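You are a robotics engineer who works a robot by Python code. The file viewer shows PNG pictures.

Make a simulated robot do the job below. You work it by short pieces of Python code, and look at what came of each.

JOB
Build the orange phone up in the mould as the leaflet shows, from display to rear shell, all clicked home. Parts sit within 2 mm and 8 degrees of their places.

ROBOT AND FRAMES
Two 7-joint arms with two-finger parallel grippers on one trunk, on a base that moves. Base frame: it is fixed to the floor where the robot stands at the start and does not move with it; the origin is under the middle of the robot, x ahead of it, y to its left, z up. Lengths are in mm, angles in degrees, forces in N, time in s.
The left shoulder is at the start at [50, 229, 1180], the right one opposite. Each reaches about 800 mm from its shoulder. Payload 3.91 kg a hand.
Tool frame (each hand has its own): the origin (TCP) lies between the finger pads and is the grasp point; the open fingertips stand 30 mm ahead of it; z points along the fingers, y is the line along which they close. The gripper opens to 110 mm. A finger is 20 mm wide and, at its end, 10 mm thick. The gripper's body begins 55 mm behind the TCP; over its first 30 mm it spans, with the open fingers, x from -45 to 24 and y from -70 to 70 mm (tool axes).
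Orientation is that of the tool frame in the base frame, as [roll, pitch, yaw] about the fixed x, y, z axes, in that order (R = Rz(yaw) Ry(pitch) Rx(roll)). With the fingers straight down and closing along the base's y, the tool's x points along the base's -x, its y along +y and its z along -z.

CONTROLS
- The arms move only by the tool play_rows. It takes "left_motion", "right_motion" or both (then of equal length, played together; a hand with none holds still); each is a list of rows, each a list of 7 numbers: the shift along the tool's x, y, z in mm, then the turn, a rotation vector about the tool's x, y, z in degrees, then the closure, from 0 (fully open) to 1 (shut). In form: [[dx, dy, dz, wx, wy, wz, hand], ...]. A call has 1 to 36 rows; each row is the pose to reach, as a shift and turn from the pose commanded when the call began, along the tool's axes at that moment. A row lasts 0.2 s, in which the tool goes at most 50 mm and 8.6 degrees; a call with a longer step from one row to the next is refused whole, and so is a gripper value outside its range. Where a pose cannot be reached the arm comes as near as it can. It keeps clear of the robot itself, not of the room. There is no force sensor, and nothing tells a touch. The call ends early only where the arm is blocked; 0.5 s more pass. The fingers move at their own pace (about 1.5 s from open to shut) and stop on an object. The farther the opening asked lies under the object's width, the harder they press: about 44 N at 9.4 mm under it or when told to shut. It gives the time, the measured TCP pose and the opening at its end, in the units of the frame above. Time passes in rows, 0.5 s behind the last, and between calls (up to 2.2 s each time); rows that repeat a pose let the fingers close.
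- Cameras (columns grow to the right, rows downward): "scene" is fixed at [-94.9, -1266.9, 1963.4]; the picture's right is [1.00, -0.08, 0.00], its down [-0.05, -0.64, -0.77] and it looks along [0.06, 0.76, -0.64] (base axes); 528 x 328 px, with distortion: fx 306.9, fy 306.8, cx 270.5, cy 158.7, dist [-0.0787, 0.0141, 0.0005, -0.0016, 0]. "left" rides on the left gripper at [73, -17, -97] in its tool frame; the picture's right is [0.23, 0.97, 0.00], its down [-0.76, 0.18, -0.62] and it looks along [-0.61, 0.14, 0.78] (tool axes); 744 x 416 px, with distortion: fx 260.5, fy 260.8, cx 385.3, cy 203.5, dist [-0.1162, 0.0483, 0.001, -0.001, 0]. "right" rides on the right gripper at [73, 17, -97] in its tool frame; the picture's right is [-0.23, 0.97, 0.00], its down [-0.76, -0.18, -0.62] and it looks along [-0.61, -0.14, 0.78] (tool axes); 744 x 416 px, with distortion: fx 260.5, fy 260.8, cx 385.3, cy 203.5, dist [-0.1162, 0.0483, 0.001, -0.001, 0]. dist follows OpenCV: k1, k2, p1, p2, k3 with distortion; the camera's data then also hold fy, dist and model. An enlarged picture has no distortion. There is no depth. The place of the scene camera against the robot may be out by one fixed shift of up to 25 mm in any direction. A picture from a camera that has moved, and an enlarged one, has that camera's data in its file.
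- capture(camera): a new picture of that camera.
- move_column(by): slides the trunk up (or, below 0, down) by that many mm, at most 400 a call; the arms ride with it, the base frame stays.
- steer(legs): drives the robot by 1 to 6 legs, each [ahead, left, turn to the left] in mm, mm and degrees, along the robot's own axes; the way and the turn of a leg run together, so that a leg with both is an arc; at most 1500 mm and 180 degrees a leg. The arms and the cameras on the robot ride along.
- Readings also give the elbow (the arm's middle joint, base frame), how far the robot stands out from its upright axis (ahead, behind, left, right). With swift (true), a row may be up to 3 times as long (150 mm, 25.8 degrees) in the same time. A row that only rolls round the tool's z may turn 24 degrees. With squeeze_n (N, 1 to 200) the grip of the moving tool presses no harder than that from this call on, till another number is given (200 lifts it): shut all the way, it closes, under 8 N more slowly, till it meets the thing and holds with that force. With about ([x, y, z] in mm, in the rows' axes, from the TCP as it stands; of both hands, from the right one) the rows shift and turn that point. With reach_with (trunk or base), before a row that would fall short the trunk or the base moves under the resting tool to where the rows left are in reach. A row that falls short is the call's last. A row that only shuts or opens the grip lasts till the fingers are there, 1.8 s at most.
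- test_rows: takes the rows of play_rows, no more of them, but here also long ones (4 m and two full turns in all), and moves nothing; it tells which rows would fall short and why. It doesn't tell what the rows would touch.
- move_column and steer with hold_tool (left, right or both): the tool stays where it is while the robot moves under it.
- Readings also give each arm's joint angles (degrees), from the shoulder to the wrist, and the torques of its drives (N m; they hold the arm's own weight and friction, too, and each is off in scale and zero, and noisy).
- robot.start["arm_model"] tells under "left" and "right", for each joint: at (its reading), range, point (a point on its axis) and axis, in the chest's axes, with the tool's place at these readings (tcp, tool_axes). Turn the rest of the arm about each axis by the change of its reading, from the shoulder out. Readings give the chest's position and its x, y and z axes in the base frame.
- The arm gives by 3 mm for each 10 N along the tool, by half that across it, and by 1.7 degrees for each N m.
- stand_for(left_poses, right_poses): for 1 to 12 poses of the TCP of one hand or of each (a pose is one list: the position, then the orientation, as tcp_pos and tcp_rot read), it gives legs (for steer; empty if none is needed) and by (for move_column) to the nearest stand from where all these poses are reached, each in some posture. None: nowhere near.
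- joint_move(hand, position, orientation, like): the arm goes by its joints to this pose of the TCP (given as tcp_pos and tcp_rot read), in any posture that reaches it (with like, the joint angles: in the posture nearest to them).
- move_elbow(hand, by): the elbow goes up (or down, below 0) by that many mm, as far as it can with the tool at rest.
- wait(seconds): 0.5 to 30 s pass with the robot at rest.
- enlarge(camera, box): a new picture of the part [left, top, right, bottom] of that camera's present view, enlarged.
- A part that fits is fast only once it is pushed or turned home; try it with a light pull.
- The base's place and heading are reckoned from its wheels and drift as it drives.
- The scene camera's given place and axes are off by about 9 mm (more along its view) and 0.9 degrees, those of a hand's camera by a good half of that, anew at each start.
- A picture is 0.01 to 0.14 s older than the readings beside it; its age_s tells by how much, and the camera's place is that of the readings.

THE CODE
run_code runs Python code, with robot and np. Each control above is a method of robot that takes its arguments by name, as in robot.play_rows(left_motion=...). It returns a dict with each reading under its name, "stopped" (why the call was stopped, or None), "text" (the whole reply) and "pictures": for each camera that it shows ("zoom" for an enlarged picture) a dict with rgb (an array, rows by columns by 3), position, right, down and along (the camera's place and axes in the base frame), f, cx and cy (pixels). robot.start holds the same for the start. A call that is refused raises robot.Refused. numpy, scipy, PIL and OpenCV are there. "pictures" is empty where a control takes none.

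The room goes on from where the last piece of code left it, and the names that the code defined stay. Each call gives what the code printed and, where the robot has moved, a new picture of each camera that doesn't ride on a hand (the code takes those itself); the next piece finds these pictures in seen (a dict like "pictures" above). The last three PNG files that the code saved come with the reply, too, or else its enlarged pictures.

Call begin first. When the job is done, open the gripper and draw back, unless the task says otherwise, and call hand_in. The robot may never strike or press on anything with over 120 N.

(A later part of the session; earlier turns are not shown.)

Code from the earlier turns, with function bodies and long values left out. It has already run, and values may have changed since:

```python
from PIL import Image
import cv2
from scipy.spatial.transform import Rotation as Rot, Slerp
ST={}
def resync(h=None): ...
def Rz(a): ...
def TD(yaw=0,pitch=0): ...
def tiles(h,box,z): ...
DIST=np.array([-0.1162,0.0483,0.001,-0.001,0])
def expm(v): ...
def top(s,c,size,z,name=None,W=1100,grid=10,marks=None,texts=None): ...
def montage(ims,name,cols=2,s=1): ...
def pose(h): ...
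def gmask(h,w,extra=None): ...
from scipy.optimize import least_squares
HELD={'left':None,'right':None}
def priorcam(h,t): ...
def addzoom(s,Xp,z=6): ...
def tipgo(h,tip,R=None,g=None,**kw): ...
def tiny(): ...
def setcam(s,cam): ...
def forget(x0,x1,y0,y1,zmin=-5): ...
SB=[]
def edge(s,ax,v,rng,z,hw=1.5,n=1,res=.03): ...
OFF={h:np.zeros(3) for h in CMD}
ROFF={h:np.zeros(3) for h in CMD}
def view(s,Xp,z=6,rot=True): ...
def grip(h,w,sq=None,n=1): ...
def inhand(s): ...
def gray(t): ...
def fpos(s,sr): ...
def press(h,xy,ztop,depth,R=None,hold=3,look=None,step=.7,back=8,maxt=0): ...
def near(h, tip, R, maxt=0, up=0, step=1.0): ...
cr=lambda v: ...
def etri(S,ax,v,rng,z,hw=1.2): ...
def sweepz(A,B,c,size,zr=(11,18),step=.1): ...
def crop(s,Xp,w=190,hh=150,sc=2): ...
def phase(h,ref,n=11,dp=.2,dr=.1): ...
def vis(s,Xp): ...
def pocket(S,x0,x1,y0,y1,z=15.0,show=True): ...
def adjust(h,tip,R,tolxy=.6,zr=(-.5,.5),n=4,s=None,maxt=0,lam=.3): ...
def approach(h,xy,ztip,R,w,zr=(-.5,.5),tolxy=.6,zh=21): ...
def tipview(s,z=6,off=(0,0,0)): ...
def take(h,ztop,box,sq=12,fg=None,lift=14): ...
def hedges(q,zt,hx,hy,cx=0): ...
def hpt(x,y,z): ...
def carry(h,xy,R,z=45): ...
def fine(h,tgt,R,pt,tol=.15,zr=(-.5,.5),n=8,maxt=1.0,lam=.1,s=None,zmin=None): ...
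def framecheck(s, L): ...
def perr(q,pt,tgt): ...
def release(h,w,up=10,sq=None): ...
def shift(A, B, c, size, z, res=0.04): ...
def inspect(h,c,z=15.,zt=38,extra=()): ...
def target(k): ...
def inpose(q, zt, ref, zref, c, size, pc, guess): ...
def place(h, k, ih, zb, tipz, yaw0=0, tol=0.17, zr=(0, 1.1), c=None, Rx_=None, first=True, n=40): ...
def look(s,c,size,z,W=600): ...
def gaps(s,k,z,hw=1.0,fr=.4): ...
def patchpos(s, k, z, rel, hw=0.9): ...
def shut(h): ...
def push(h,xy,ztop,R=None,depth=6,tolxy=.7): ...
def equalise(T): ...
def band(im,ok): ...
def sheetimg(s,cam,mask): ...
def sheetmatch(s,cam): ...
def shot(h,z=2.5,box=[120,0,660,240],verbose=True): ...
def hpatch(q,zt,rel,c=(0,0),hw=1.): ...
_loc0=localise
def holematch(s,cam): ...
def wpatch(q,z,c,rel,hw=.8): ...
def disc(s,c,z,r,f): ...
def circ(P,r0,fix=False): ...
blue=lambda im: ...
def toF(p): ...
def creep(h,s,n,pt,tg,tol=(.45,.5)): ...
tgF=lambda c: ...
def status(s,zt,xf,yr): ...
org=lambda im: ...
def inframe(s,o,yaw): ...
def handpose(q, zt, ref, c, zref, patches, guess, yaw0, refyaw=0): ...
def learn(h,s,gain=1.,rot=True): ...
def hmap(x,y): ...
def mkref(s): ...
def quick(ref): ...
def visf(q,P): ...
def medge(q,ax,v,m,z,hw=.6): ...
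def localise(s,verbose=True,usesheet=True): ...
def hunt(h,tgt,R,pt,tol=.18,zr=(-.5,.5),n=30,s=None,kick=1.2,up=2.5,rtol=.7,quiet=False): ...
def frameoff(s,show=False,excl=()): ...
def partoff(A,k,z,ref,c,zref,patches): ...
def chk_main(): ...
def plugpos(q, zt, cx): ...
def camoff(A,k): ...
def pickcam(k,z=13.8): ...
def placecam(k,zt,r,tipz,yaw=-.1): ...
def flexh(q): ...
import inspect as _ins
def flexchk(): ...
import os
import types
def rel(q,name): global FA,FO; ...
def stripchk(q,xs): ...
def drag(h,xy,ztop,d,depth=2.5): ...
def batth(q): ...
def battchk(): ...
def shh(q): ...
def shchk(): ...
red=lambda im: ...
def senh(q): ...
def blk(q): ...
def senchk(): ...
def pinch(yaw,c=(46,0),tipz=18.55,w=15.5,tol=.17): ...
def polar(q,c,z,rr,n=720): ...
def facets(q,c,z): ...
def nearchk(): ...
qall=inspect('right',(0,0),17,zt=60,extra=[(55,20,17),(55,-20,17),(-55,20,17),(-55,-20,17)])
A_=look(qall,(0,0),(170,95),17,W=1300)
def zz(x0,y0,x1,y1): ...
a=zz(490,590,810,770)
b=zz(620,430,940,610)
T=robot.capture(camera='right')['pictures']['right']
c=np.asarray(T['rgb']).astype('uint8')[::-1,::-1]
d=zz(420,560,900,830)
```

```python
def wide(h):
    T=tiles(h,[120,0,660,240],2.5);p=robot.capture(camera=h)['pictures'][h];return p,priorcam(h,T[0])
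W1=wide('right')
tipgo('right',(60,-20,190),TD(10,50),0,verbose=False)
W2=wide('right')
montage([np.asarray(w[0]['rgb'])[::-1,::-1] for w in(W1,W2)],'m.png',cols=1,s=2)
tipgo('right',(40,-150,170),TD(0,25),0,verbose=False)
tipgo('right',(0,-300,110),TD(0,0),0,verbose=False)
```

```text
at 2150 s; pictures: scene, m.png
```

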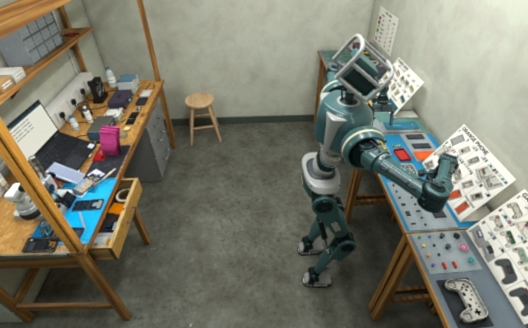

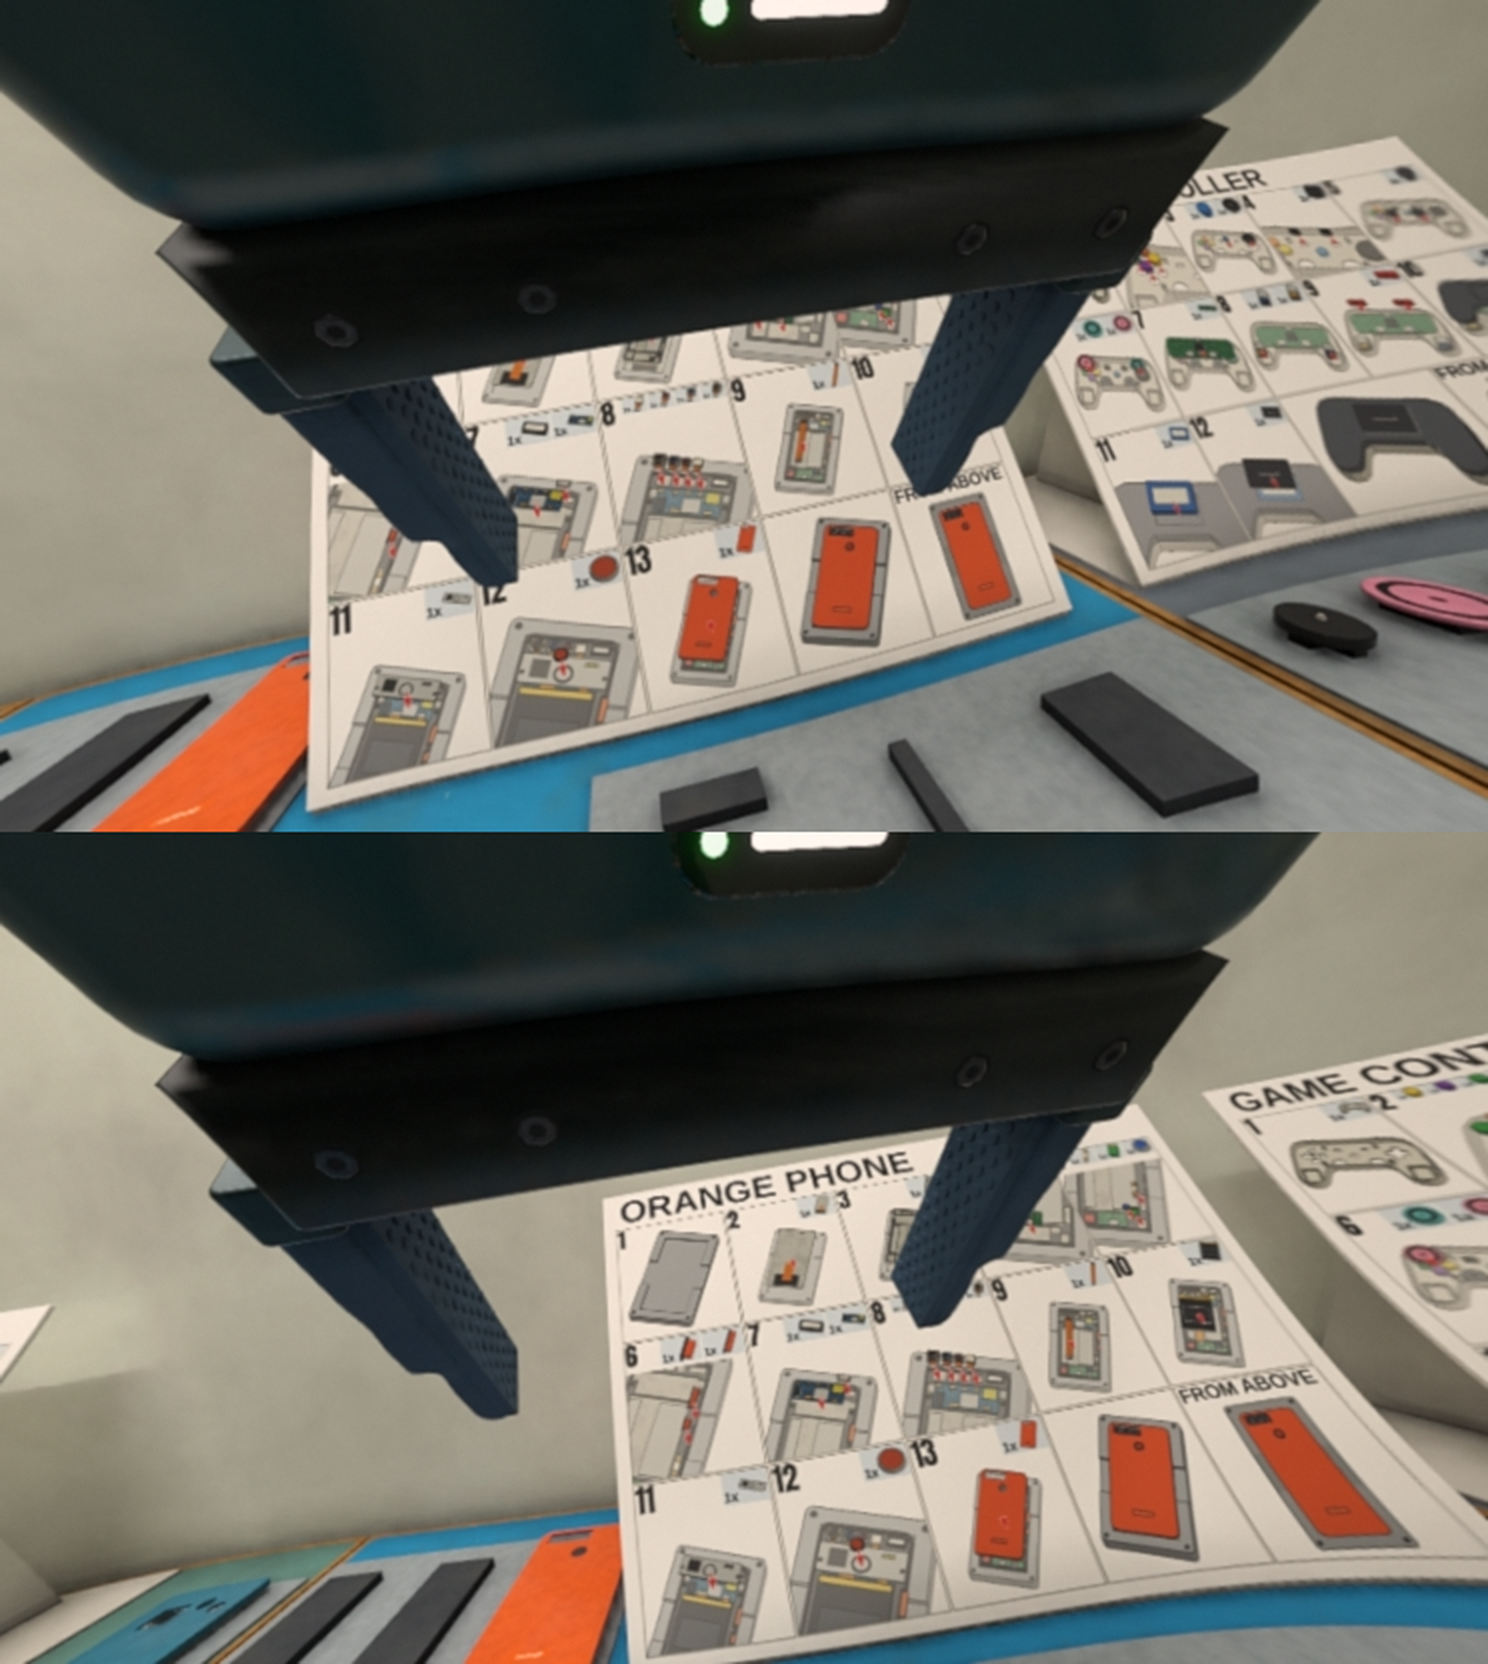

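```python
def wray(Wk,u,v):
    px=np.array([[[743.5-u/2,415.5-v/2]]],float);K=np.array([[260.5,0,385.3],[0,260.8,203.5],[0,0,1]])
    n=cv2.undistortPointsIter(px,K,np.array(DIST,float),None,None,(3,100,1e-9))[0,0];o,C=Wk[1];d=C@np.r_[n,1];return o,d/np.linalg.norm(d)
def tri2(r1,r2):
    A=sum(np.eye(3)-np.outer(d,d) for o,d in(r1,r2));b=sum((np.eye(3)-np.outer(d,d))@o for o,d in(r1,r2));return np.linalg.solve(A,b)
pr=[((341,620),(645,1499)),((494,594),(785,1479)),((638,561),(924,1453)),((607,414),(881,1314)),((738,391),(999,1289)),((862,369),(1120,1268)),((329,788),(650,1657))]
X=np.array([tri2(wray(W1,*a),wray(W2,b[0],b[1]-832)) for a,b in pr]);print(X)
co=np.linalg.lstsq(np.c_[np.ones(len(X)),X[:,1],X[:,2]],X[:,0],rcond=None)[0];print('x=',co)
def onleaf(Wk,u,v):
    o,d=wray(Wk,u,v);t=(co[0]+co[1]*o[1]+co[2]*o[2]-o[0])/(d[0]-co[1]*d[1]-co[2]*d[2]);return o+t*d
print([onleaf(W1,*p) for p in((307,810),(311,600),(313,455))],[onleaf(W2,u,v-832) for u,v in((603,1198),(620,1530))])
for k in(3,4,5): print(SB[k]['h'],SB[k]['cam'][0])
montage([top(SB[k],(225,119),(180,130),12.8,W=800,grid=10) for k in(3,4,5)],'m.png',cols=3)
```

```text
[[ 200.69   44.2    80.7 ]
 [ 201.61  -37.41   78.34]
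 [ 198.42 -117.41   81.  ]
 [ 235.38 -114.86  157.33]
 [ 242.   -194.78  156.63]
 [ 239.82 -275.85  156.07]
 [ 158.4    47.87   15.79]]
x= [153.84  -0.     0.55]
[array([157.73,  59.64,   7.28]), array([204.61,  58.27,  92.69]), array([243.68,  57.07, 163.87])] [array([300.34,  57.17, 267.12]), array([191.96,  59.64,  69.64])]
left [142.45 243.65 183.34]
left [141.75 198.38 193.77]
left [ 76.61 153.02 196.52]
at 2150 s; pictures: m.png
```

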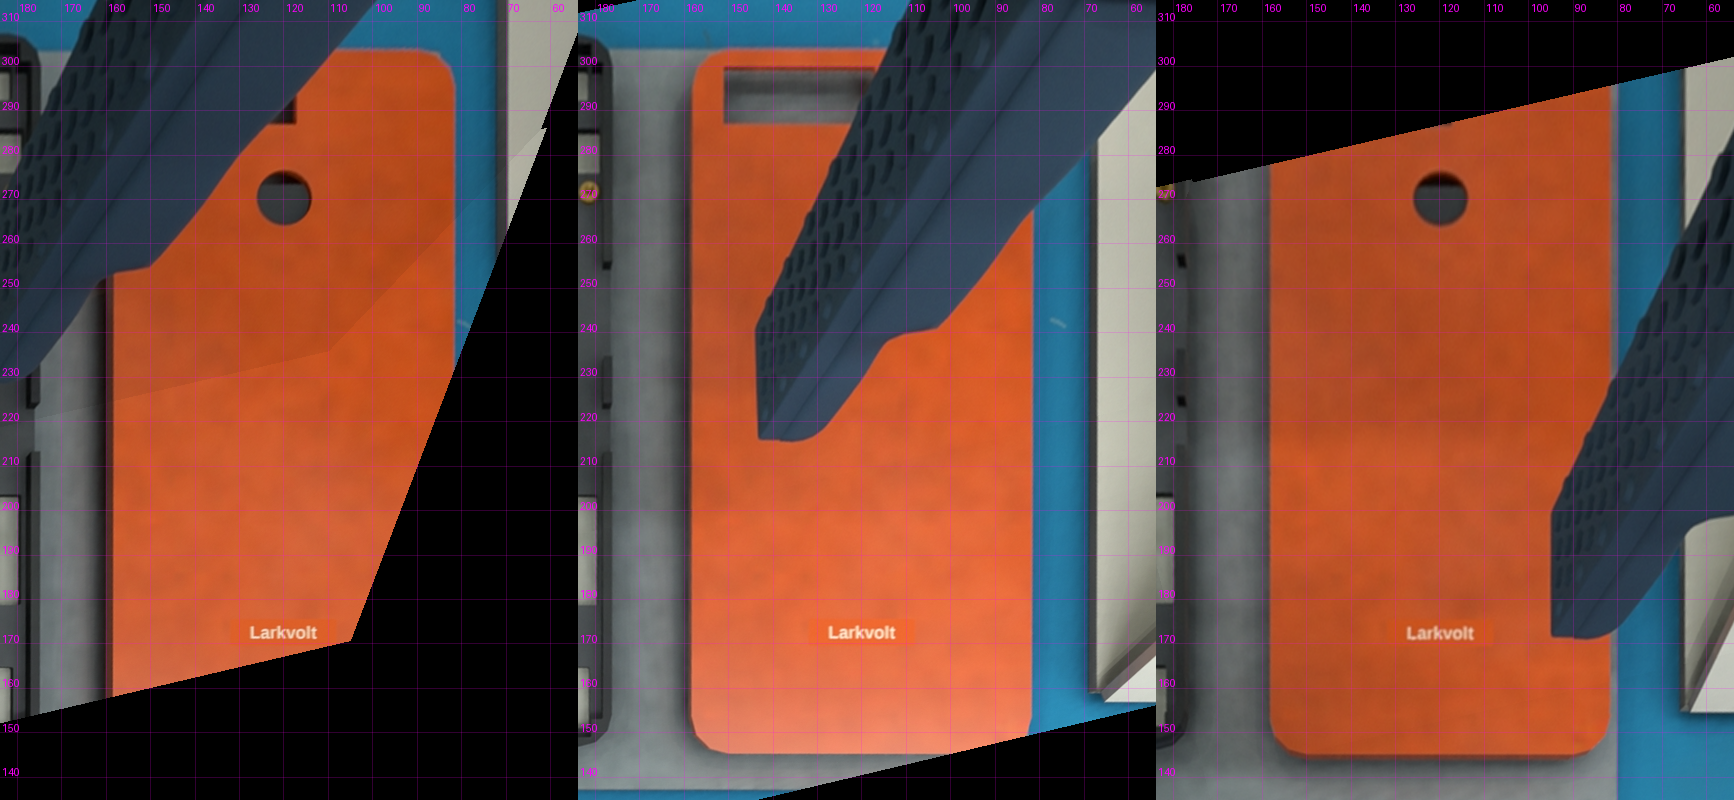

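```python
h='left';resync(h);print(pose(h),ST['left_grip_width'],HELD)
tipgo(h,(20,260,120),TD(-45,15),verbose=False)
tipgo(h,(90,190,90),TD(0,10),verbose=False);shut(h)
tipgo(h,(130,165,45),TD(0,10),verbose=False)
r1=shot(h);vs=[view(r1,(146,140,11)),view(r1,(146,100,11))];addzoom(r1,(172,120,12))
tipgo(h,(130,175,60),TD(0,0),verbose=False)
tipgo(h,(185,175,55),TD(0,-20),verbose=False)
r2=shot(h)
for p in((152,148,12),(152,92,12),(185,148,12),(185,92,12),(172,120,12)): addzoom(r2,p)
montage(vs+[top(r2,(205,120),(130,110),12.6,W=740)],'m.png')
```

```text
(array([-29.74, 303.34, 136.3 ]), array([[ 0.  ,  1.  , -0.  ],
       [ 0.91, -0.  , -0.42],
       [-0.42,  0.  , -0.91]])) 109.6 {'left': None, 'right': None}
loc left n 92 / 137 holes [] edges 1 0.01 tip [129.87 164.79  45.68] sd [0.04 0.03 0.03] rot [-0.16 -9.95 -0.02] dcam [ 0.05  0.53 -0.71]
EXTRA {'left hand out of reach, approached as far as the arm can': 'row 3 (row 3: the arm is stretched; short by 7.0 mm and 2.0 degrees)'}
STOPPED None
[189.01 174.48  82.4 ]
Traceback (most recent call last):
  File "code180", line 8, in <module>
    tipgo(h,(185,175,55),TD(0,-20),verbose=False)
    ~~~~~^^^^^^^^^^^^^^^^^^^^^^^^^^^^^^^^^^^^^^^^
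  File "code25", line 84, in tipgo
    return go(h,np.array(tip,float)-R@[0,0,30],R,g,**kw)
  File "code4", line 34, in go
    def go(h,p=None,R=None,g=None,**kw): return path(h,[(p,R,g)],**kw)
                                                ~~~~^^^^^^^^^^^^^^^^^^
  File "code14", line 19, in path
    print('STOPPED',r['stopped']); resync(h); print(pose(h)[0]); raise RuntimeError('stopped')
                                                                 ^^^^^^^^^^^^^^^^^^^^^^^^^^^^^
RuntimeError: stopped
at 2161 s; pictures: scene, 4762_zoom.png, 4763_zoom.png, 4764_zoom.png
```

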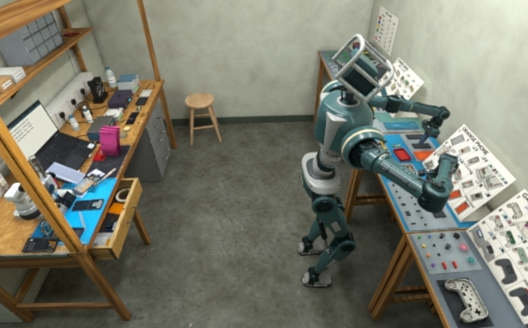

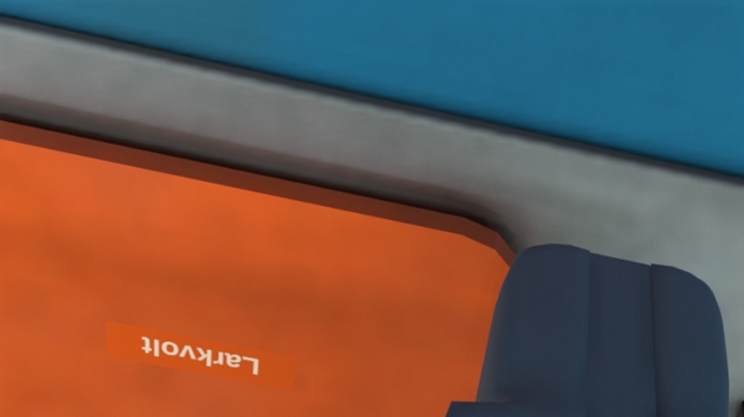

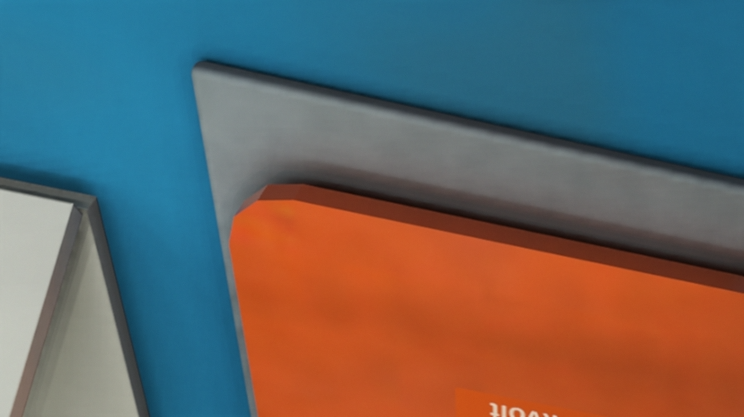

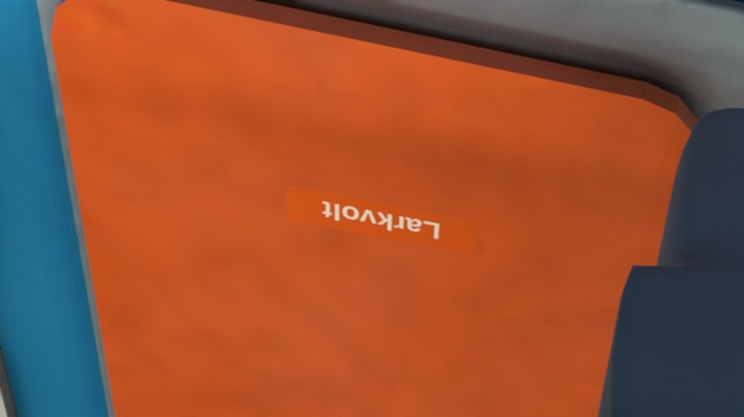

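```python
h='left'
r2=shot(h)
for p in((152,148,12),(152,92,12),(185,148,12),(185,92,12),(172,120,12),(240,92,12),(270,120,12)): addzoom(r2,p)
tipgo(h,(170,185,55),TD(0,0),verbose=False)
tipgo(h,(215,195,50),TD(0,15),verbose=False)
r3=shot(h)
for p in((152,148,12),(152,92,12),(185,148,12),(185,92,12),(240,148,12),(240,92,12),(270,120,12)): addzoom(r3,p)
print(r1['cam'][0],r2['cam'][0],r3['cam'][0])
montage([top(r,(225,120),(175,110),12.6,W=900) for r in(r1,r2,r3)],'m.png',cols=3)
```

```text
loc left n 44 / 91 holes [] edges 0  tip [180.97 174.38  54.53] sd [0.07 0.06 0.13] rot [-0.   17.73  0.02] dcam [ 0.12 -0.6   0.28]
loc left n 11 / 17 holes [] edges 0  tip [214.64 195.7   52.33] sd [0.12 0.18 0.24] rot [ -0.26 -15.35   0.05] dcam [ 0.75 -0.57 -0.06]
[ 34.55 149.49 158.05] [148.75 158.69 198.28] [109.17 180.51 155.26]
at 2163 s; pictures: scene, m.png
```

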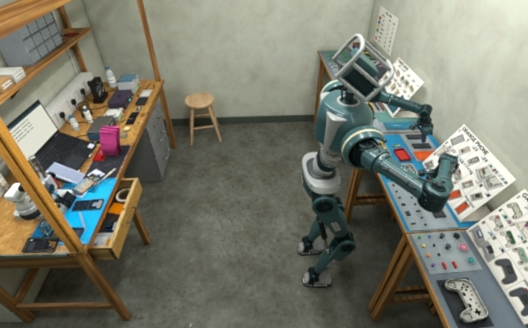

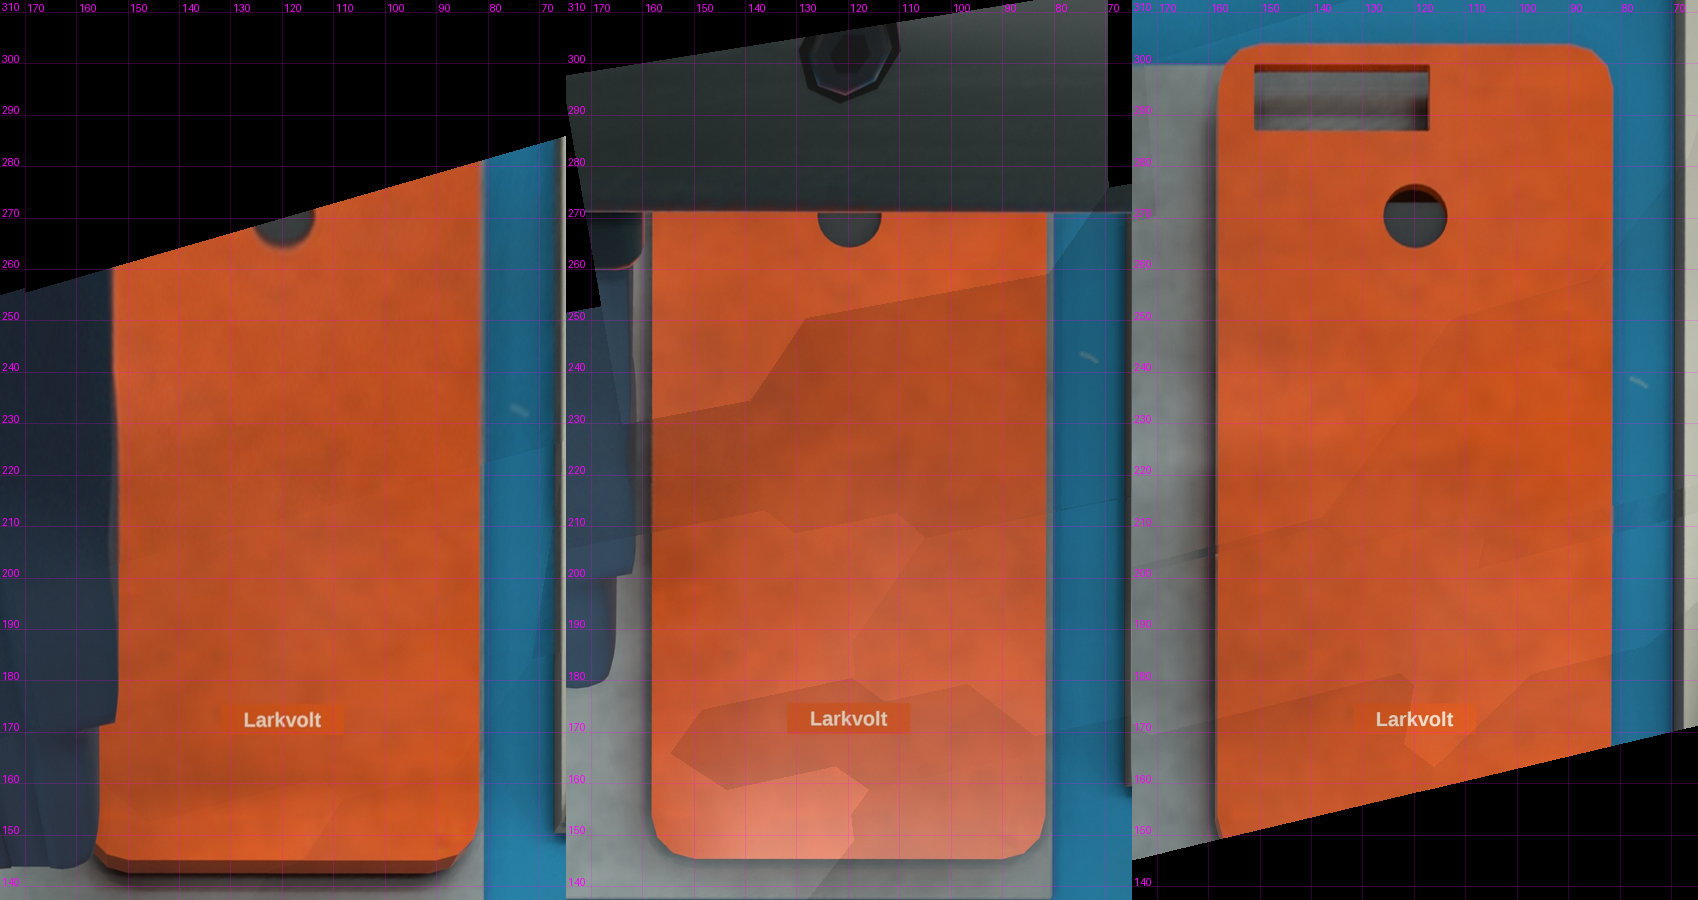

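```python
print('z',sweepz(r1,r2,(172.5,120),(5,18),(11,14),.05),sweepz(r3,r2,(172.5,120),(5,18),(11,14),.05))
for z in (12.4,):
  for nm,q in(('r1',r1),('r2',r2),('r3',r3)):
    print(nm,'near',[edge(q,'x',144,r,z,n=2,hw=2.5) for r in((93,103),(115,125),(137,147))])
    print('  right',[edge(q,'y',81.7,r,z,n=1,hw=1) for r in((156,166),(185,195),(225,235),(255,265),(285,293))])
    print('  left',[edge(q,'y',158.3,r,z,n=2,hw=1.2) for r in((156,166),(185,195),(225,235),(255,265),(285,293))])
  print('far',[edge(r3,'x',303.8,r,z,n=1,hw=1.5) for r in((93,103),(137,147))])
  print('window',[edge(r3,'x',v,(125,145),z,n=2,hw=1.5) for v in(287,299.6)],[edge(r3,'y',v,(289,296),z,n=2,hw=1.5) for v in(117.2,151)])
  print('hole',[edge(r3,'x',v,(119.3,120.7),z,n=2,hw=1.2) for v in(264.2,276.4)],[edge(r3,'y',v,(269.5,271),z,n=2,hw=1.2) for v in(113.8,126.2)],'r2',edge(r2,'x',264.2,(119.3,120.7),z),[edge(r2,'y',v,(269.5,270.7),z) for v in(113.8,126.2)])
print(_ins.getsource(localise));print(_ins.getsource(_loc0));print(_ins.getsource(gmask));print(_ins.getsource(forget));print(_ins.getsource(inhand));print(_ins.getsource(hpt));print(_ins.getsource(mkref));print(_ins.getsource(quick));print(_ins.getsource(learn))
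tiny()
```

```text
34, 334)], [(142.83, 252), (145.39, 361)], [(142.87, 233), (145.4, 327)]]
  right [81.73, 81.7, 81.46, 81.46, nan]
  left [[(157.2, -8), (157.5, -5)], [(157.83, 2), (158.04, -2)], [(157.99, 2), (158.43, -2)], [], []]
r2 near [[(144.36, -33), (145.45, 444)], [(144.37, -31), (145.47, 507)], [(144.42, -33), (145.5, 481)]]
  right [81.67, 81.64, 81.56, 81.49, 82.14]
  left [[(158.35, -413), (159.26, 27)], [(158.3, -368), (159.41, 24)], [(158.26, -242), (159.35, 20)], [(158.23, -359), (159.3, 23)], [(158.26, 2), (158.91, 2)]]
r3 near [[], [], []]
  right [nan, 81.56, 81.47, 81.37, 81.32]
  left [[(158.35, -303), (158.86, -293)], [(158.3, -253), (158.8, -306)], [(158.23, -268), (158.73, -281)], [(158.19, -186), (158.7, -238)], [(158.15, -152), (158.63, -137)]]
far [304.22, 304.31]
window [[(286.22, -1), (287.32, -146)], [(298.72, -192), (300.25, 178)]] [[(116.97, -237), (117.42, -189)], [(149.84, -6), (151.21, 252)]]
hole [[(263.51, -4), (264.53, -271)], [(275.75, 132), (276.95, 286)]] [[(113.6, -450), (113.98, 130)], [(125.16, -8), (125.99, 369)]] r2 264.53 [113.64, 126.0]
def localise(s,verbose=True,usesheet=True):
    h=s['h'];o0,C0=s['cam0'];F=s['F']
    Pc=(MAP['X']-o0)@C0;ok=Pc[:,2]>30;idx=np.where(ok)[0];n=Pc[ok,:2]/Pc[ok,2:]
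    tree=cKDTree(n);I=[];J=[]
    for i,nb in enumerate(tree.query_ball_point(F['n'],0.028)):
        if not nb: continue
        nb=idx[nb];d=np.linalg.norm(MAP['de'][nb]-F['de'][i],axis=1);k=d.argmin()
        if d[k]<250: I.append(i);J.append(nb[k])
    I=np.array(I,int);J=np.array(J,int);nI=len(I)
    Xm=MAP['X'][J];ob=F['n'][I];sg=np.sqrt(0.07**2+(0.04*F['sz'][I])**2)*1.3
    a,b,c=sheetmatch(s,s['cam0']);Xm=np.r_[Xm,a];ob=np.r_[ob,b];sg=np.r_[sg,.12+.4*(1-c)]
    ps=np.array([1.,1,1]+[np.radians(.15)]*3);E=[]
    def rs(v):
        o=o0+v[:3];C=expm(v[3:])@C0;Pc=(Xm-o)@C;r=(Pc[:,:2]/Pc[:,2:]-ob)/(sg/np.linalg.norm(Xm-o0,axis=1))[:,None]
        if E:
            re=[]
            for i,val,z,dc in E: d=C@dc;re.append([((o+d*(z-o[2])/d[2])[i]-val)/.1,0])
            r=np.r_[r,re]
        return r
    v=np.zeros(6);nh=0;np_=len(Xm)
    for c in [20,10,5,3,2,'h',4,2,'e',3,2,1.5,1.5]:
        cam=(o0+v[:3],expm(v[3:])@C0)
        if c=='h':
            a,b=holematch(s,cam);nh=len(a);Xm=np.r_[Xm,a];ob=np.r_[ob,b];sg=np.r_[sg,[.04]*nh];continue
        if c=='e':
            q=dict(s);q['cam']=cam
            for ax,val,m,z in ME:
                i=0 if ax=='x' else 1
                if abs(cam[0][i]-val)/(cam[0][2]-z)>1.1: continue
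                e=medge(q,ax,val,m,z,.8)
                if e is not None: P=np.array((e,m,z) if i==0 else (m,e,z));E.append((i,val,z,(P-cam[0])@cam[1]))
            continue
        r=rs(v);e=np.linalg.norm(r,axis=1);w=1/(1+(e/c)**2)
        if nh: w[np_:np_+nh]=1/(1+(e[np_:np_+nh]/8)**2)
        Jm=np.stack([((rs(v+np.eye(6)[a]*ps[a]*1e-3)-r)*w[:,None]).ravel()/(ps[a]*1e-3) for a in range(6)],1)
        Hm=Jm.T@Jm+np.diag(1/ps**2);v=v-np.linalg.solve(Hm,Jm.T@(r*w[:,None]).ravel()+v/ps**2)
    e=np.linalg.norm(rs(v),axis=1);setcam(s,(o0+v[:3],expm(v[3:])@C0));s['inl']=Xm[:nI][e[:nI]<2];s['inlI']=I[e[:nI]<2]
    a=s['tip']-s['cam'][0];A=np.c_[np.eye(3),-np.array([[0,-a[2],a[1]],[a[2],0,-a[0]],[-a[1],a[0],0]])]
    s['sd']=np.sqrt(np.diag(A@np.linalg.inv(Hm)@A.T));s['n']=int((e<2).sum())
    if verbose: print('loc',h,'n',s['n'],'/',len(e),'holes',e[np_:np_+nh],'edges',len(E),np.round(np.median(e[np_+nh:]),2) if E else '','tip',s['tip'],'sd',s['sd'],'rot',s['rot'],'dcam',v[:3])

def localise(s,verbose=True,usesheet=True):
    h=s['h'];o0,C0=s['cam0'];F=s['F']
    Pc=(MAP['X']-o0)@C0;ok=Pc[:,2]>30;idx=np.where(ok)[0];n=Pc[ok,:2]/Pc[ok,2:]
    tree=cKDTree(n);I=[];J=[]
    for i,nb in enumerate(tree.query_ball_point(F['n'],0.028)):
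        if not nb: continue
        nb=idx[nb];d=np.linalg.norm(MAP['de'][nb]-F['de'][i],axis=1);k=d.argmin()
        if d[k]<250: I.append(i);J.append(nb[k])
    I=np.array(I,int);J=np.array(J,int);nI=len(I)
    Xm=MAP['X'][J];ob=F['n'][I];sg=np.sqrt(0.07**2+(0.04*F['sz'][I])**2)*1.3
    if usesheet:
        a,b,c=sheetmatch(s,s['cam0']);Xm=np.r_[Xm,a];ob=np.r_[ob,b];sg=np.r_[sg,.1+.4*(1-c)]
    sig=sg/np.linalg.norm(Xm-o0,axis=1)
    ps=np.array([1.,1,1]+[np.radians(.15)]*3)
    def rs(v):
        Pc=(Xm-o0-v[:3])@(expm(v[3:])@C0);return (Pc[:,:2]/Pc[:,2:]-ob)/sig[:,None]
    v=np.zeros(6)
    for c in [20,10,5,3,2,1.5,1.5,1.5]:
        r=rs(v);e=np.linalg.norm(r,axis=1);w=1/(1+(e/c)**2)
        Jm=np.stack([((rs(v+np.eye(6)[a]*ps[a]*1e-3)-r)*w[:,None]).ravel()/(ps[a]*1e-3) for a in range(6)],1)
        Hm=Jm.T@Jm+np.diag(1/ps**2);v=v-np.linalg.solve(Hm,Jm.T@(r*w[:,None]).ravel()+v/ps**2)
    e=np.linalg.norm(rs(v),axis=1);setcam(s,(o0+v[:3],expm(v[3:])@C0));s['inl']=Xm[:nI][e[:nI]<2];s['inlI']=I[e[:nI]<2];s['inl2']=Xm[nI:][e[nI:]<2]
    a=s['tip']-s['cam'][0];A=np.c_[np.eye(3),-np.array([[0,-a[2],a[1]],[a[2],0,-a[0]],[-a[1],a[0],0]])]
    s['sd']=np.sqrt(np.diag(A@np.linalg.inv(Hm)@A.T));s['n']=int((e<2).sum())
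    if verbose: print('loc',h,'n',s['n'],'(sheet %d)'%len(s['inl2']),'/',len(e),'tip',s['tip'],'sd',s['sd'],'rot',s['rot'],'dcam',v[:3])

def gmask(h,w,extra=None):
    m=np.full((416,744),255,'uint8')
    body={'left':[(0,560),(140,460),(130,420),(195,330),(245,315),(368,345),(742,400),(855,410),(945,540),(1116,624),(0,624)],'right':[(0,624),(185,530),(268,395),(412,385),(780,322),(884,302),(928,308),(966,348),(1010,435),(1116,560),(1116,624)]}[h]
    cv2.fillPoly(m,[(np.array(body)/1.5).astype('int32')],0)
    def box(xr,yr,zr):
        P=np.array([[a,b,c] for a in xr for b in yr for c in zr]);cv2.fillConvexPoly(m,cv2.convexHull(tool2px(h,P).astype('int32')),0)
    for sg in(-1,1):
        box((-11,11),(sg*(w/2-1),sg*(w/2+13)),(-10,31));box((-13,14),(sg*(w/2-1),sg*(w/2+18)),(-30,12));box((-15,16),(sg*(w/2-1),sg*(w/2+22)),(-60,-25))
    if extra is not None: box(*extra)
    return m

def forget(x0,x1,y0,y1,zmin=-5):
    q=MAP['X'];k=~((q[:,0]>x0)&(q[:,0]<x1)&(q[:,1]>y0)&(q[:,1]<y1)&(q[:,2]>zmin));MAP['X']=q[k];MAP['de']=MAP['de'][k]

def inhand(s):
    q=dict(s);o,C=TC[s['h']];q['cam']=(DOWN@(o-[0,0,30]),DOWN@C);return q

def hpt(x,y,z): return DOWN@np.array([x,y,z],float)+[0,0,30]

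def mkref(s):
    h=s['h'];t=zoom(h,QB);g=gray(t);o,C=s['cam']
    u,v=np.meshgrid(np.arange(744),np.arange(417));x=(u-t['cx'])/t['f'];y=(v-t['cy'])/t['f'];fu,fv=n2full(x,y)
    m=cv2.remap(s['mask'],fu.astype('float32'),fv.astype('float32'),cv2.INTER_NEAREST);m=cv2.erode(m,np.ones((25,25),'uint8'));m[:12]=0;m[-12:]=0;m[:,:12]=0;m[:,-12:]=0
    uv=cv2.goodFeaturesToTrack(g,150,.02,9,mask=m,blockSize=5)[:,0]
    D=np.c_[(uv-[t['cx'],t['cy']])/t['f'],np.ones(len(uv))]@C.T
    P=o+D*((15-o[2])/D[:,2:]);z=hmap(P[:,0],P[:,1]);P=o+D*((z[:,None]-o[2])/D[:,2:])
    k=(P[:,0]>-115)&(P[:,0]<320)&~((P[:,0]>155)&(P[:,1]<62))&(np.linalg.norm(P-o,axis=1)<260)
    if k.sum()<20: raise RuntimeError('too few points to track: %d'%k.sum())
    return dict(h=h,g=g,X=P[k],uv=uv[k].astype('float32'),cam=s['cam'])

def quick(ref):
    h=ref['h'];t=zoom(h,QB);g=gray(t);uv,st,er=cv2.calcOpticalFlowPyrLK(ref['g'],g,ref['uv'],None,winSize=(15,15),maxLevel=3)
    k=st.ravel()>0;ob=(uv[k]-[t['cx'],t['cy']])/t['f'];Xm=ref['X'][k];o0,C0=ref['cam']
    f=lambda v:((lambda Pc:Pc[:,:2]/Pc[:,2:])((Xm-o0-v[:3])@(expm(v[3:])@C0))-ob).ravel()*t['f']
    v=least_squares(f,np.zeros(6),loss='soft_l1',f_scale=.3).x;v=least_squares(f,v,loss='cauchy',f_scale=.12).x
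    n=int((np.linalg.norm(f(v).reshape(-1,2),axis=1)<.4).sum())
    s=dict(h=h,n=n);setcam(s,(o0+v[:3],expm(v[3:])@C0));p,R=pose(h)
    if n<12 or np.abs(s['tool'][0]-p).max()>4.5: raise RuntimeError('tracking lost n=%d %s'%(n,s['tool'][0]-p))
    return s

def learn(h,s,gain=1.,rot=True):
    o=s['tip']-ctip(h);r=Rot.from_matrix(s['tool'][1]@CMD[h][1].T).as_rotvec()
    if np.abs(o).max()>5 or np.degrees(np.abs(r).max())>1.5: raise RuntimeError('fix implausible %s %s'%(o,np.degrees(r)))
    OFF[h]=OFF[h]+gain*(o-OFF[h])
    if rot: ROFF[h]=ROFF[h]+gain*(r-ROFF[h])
at 2163 s; pictures: a.png
```

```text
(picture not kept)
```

```python
h='left';RP=TD(0,18);cR=np.array([224.8,119.91]);yawR=-.085
tipgo(h,(150,175,55),RP,verbose=False);grip(h,82,25,2)
tipgo(h,(150,120,50),RP,verbose=False)
s=shot(h);learn(h,s)
near(h,(182.8,119.97,30),RP);s=shot(h);learn(h,s);print(OFF[h],np.degrees(ROFF[h]),s['w'])
T=robot.capture(camera=h)['pictures'][h]
montage([np.asarray(T['rgb'])[::-1,::-1],view(s,(178,72,25),4)],'m.png')
```

```text
grip left 81.9
loc left n 52 / 89 holes [] edges 0  tip [149.96 122.16  52.28] sd [0.07 0.04 0.05] rot [ -0.06 -18.31  -0.02] dcam [0.59 0.32 0.42]
loc left n 14 / 18 holes [] edges 0  tip [181.93 117.17  30.48] sd [0.44 0.1  0.51] rot [  0.03 -17.8   -0.02] dcam [-0.59  0.13  0.56]
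[-1.02 -0.32  2.5 ] [ 0.03 -0.3   0.16] 81.9
at 2169 s; pictures: scene, m.png
```

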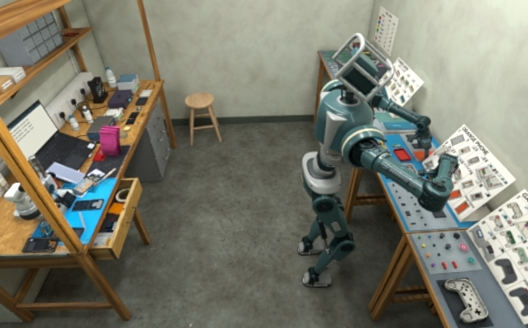

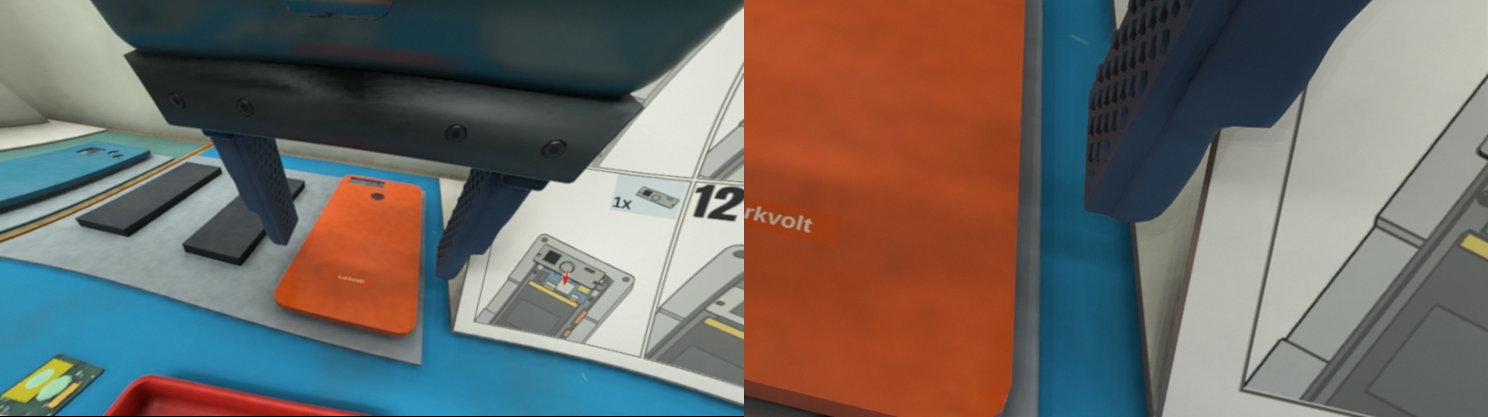

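```python
SE=[('x',-79.33,m,0,5) for m in(-24,-8,8,24)]+[('y',sg_*38.35,m,0,4) for sg_ in(-1,1) for m in(-66,-58,-22,-8,8,24,40,56,66)]+[('x',79.42,m,0,5) for m in(-24,-10)]+[('x',62.58,m,0,5) for m in(6,22)]+[('x',39.8,0,0,.6),('y',-6.18,46,0,.7),('y',6.18,46,0,.7),('y',-2.85,66,0,2.5),('y',31.37,66,0,2.5)]
def camin(s,ps,Rs): return (Rs.T@(s['cam'][0]-ps),Rs.T@s['cam'][1])
def shellfit(s,cam,rs=.15,hw=(1.5,.6),show=False,zoom_=True):
    q=dict(s);q['mask']=gmask(s['h'],s['w'],None);q['cam']=cam;o0,C0=cam
    if zoom_:
        for p in((-72,22,0),(-72,-22,0),(-10,25,0),(-10,-25,0),(52,0,0)): addzoom(q,p)
    for w_ in hw:
        E=[];o=q['cam'][0]
        for ax,val,m,z,L in SE:
            i=0 if ax=='x' else 1;P=np.array((val,m,z) if i==0 else (m,val,z),float);dP=np.eye(3)[1-i]*L
            if not all(vis(q,P+d) for d in(dP,-dP)): continue
            k=np.hypot(1,(val-o[i])/o[2]) if i==0 else 1
            e=edge(q,ax,val,(m-L,m+L),z,hw=w_*k,n=2)
            if not e: continue
            e=[a for a in e if a[1]>0] if val==-79.33 else e
            if not e: continue
            e=max(e,key=lambda a:abs(a[1]))[0];P[i]=e;E.append((i,val,z,(P-o)@q['cam'][1],.04*k*np.linalg.norm(P-o)/150,m))
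        def f(v):
            o=o0+v[:3];C=expm(np.radians(v[3:]))@C0;r=[]
            for i,val,z,dc,sg,m in E: d=C@dc;r.append(((o+d*(z-o[2])/d[2])[i]-val)/sg)
            return np.r_[r,v[:3]/3,v[3:5]/rs,v[5]/1.]
        v=least_squares(f,np.zeros(6),loss='soft_l1').x;v=least_squares(f,v,loss='cauchy').x
        q['cam']=(o0+v[:3],expm(np.radians(v[3:]))@C0)
    r=f(v)[:-6]*np.array([e[4] for e in E]);setcam(q,q['cam'])
    print(' shellfit n',len(E),'mad %.3f'%np.median(np.abs(r)),'tip in shell',q['tip'],'rot',Rot.from_matrix(q['tool'][1]@RP.T).as_rotvec(degrees=True),'d',v)
    if show: print(' '.join('%s%.0f@%.0f:%.2f'%('xy'[e[0]],e[1],e[5],a) for e,a in zip(E,r)))
    return q
PS=np.r_[cR,12.3];RS=Rz(yawR)
qf=shellfit(s,camin(s,PS,RS),show=True);print(PS+RS@qf['tip'])
tiny()
```

```text
 shellfit n 31 mad 0.011 tip in shell [-42.81  -2.84  18.08] rot [0.06 0.24 0.01] d [ 0.11  0.04 -0.03  0.03  0.04 -0.07]
x-79@-24:0.00 x-79@-8:0.00 x-79@8:-0.00 x-79@24:0.01 y-38@-66:0.01 y-38@-58:0.00 y-38@-22:0.01 y-38@-8:-0.01 y-38@8:0.00 y-38@24:-0.02 y-38@40:-0.03 y-38@56:-0.05 y-38@66:0.00 y38@-66:-0.01 y38@-58:-0.01 y38@-22:-0.00 y38@-8:0.01 y38@8:0.03 y38@24:0.01 y38@40:-0.00 y38@56:-0.01 y38@66:-0.03 x79@-24:-0.02 x79@-10:0.03 x63@6:-0.03 x63@22:-0.02 x40@0:-0.03 y-6@46:-0.02 y6@46:0.03 y-3@66:0.09 y31@66:0.07
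[181.99 117.14  30.38]
at 2169 s; pictures: a.png
```

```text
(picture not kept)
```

```python
def sshot(h='left',**k):
    s=shot(h,verbose=False);q=shellfit(s,camin(s,PS,RS),**k);setcam(s,(PS+RS@q['cam'][0],RS@q['cam'][1]));s['insh']=q;print('  tip',s['tip']);return s
h='left';tg=np.array([182.8,119.97])
for z in (24,17,17,10.5,10.5,10.5):
    near(h,(tg[0],tg[1],z),RP);s=sshot();learn(h,s);e=s['tip']-np.r_[tg,z]
    if z==17 and abs(e[1])>1.6: print('y off');continue
    if z==10.5 and abs(e[1])<.7 and -.7<e[2]<.4: break
    if z==10.5 and abs(e[1])>2: break
T=robot.capture(camera=h)['pictures'][h]
montage([np.asarray(T['rgb'])[::-1,::-1],view(s,(178,76,15),5),view(s,(178,160,12),6)],'m.png')
```

```text
code18:28: RuntimeWarning: divide by zero encountered in divide
  sx,sy=size;H=int(round(sx/res));Wd=int(round(sy/res))
Traceback (most recent call last):
  File "code113", line 13, in localise
    a,b,c=sheetmatch(s,s['cam0']);Xm=np.r_[Xm,a];ob=np.r_[ob,b];sg=np.r_[sg,.12+.4*(1-c)]
          ~~~~~~~~~~^^^^^^^^^^^^^
  File "code81", line 37, in sheetmatch
    b,ok=sheetimg(s,cam,s['mask']);P=36;Rr=14;Xs=[];ns=[];cs=[]
         ~~~~~~~~^^^^^^^^^^^^^^^^^
  File "code81", line 20, in sheetimg
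    im,ok,x,y=rect(s['tiles'][:4],cam,SC,SS,3.0,RS);u,v=n2full(x,y)
              ~~~~^^^^^^^^^^^^^^^^^^^^^^^^^^^^^^^^^
  File "code18", line 28, in rect
    sx,sy=size;H=int(round(sx/res));Wd=int(round(sy/res))
                     ~~~~~^^^^^^^^
TypeError: type numpy.ndarray doesn't define __round__ method
at 2171 s; pictures: scene, 4816_zoom.png, 4817_zoom.png, 4818_zoom.png
```

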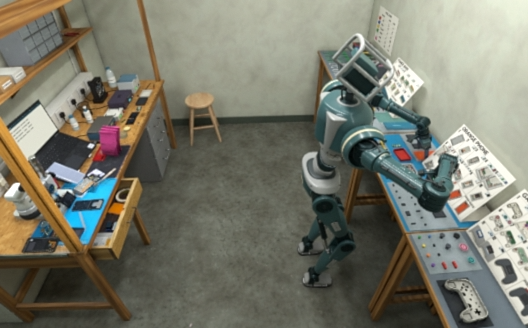

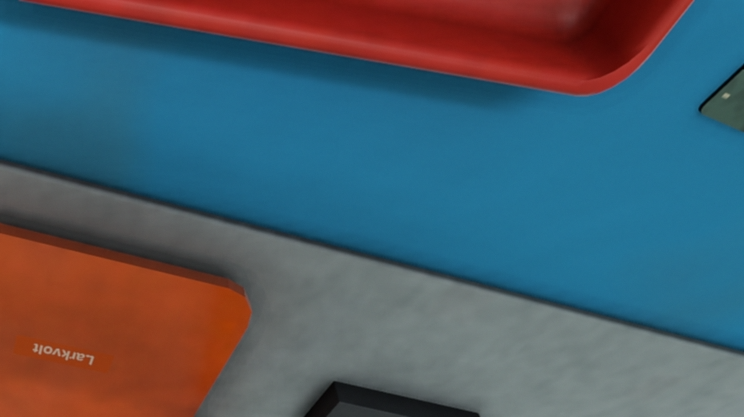

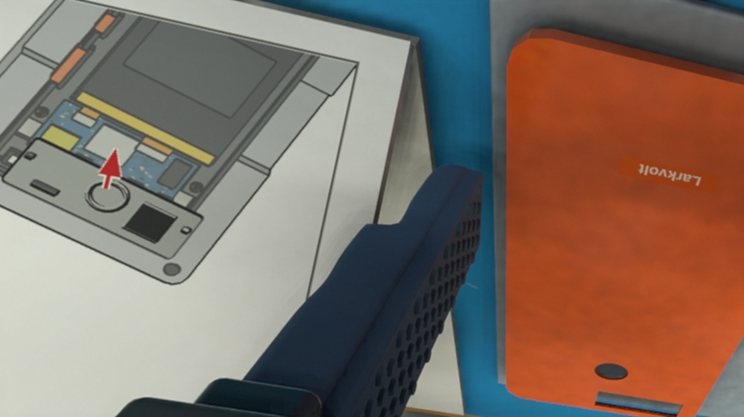

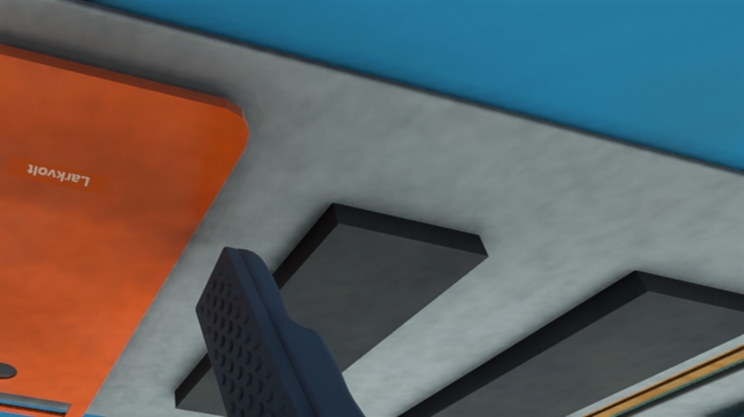

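```python
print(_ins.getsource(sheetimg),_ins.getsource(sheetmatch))
import dis
used={}
def gl(c):
    o={i.argval for i in dis.get_instructions(c) if i.opname=='LOAD_GLOBAL'}
    for k in c.co_consts:
        if hasattr(k,'co_code'): o|=gl(k)
    return o
for k,v in list(globals().items()):
    if isinstance(v,types.FunctionType) and v.__globals__ is globals():
        for n_ in gl(v.__code__):
            if n_ in globals() and not callable(globals()[n_]) and not isinstance(globals()[n_],types.ModuleType): used.setdefault(n_,[]).append(k)
for k,v in used.items(): print(k,v[:6])
tiny()
```

```text
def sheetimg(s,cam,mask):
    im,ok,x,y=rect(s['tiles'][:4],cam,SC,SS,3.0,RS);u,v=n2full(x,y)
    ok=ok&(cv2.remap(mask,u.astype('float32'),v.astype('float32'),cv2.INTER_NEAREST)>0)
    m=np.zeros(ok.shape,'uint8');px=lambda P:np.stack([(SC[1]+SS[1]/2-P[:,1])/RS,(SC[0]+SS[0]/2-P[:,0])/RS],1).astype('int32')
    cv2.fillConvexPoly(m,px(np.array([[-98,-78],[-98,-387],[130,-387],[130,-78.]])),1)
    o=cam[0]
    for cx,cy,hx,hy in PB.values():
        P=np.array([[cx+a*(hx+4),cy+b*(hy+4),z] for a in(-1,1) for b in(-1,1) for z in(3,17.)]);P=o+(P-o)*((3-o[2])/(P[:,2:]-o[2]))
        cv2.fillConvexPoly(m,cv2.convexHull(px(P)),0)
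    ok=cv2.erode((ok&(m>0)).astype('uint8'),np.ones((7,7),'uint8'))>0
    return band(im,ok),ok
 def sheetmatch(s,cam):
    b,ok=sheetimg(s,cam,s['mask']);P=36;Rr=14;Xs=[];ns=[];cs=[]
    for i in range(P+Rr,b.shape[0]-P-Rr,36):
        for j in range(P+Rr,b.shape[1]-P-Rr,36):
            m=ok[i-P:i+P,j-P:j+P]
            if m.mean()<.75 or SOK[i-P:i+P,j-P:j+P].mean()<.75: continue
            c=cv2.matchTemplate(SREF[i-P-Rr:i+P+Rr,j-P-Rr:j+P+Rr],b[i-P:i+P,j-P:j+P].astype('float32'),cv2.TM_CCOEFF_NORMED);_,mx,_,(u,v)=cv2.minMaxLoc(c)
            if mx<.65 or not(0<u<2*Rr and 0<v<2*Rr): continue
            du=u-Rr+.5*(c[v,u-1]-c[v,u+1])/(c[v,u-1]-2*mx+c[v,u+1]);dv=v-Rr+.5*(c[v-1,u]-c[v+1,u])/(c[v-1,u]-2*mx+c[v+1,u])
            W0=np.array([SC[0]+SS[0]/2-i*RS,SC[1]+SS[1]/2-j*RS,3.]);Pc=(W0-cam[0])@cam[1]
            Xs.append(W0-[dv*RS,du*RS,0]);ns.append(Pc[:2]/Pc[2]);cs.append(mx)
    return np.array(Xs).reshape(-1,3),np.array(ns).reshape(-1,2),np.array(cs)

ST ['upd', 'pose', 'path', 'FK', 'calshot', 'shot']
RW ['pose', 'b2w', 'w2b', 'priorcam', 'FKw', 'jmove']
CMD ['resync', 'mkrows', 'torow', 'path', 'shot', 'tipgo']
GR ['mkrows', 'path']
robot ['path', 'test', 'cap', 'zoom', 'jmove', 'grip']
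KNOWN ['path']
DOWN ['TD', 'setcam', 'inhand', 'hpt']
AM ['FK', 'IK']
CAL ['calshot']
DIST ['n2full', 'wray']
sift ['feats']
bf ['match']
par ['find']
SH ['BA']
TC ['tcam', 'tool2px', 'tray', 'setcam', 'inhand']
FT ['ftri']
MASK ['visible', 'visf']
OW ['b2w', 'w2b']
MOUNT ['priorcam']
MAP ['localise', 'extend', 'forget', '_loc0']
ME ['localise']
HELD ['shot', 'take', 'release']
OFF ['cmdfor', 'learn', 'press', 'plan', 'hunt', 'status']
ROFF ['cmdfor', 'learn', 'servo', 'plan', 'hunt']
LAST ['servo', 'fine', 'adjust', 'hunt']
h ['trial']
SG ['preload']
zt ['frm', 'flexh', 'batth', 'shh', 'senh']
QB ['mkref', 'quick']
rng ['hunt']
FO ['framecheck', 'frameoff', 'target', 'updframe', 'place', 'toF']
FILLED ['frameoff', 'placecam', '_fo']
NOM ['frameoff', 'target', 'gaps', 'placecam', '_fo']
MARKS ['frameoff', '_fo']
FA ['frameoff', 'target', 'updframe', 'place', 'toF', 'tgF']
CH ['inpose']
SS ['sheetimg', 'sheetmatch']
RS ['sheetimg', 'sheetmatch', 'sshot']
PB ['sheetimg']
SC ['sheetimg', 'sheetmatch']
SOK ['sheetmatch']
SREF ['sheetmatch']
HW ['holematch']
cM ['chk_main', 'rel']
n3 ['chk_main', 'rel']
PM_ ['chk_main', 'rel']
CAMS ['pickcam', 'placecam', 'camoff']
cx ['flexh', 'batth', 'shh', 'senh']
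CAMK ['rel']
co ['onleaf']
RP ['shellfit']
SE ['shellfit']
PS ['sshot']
at 2171 s; pictures: a.png
```

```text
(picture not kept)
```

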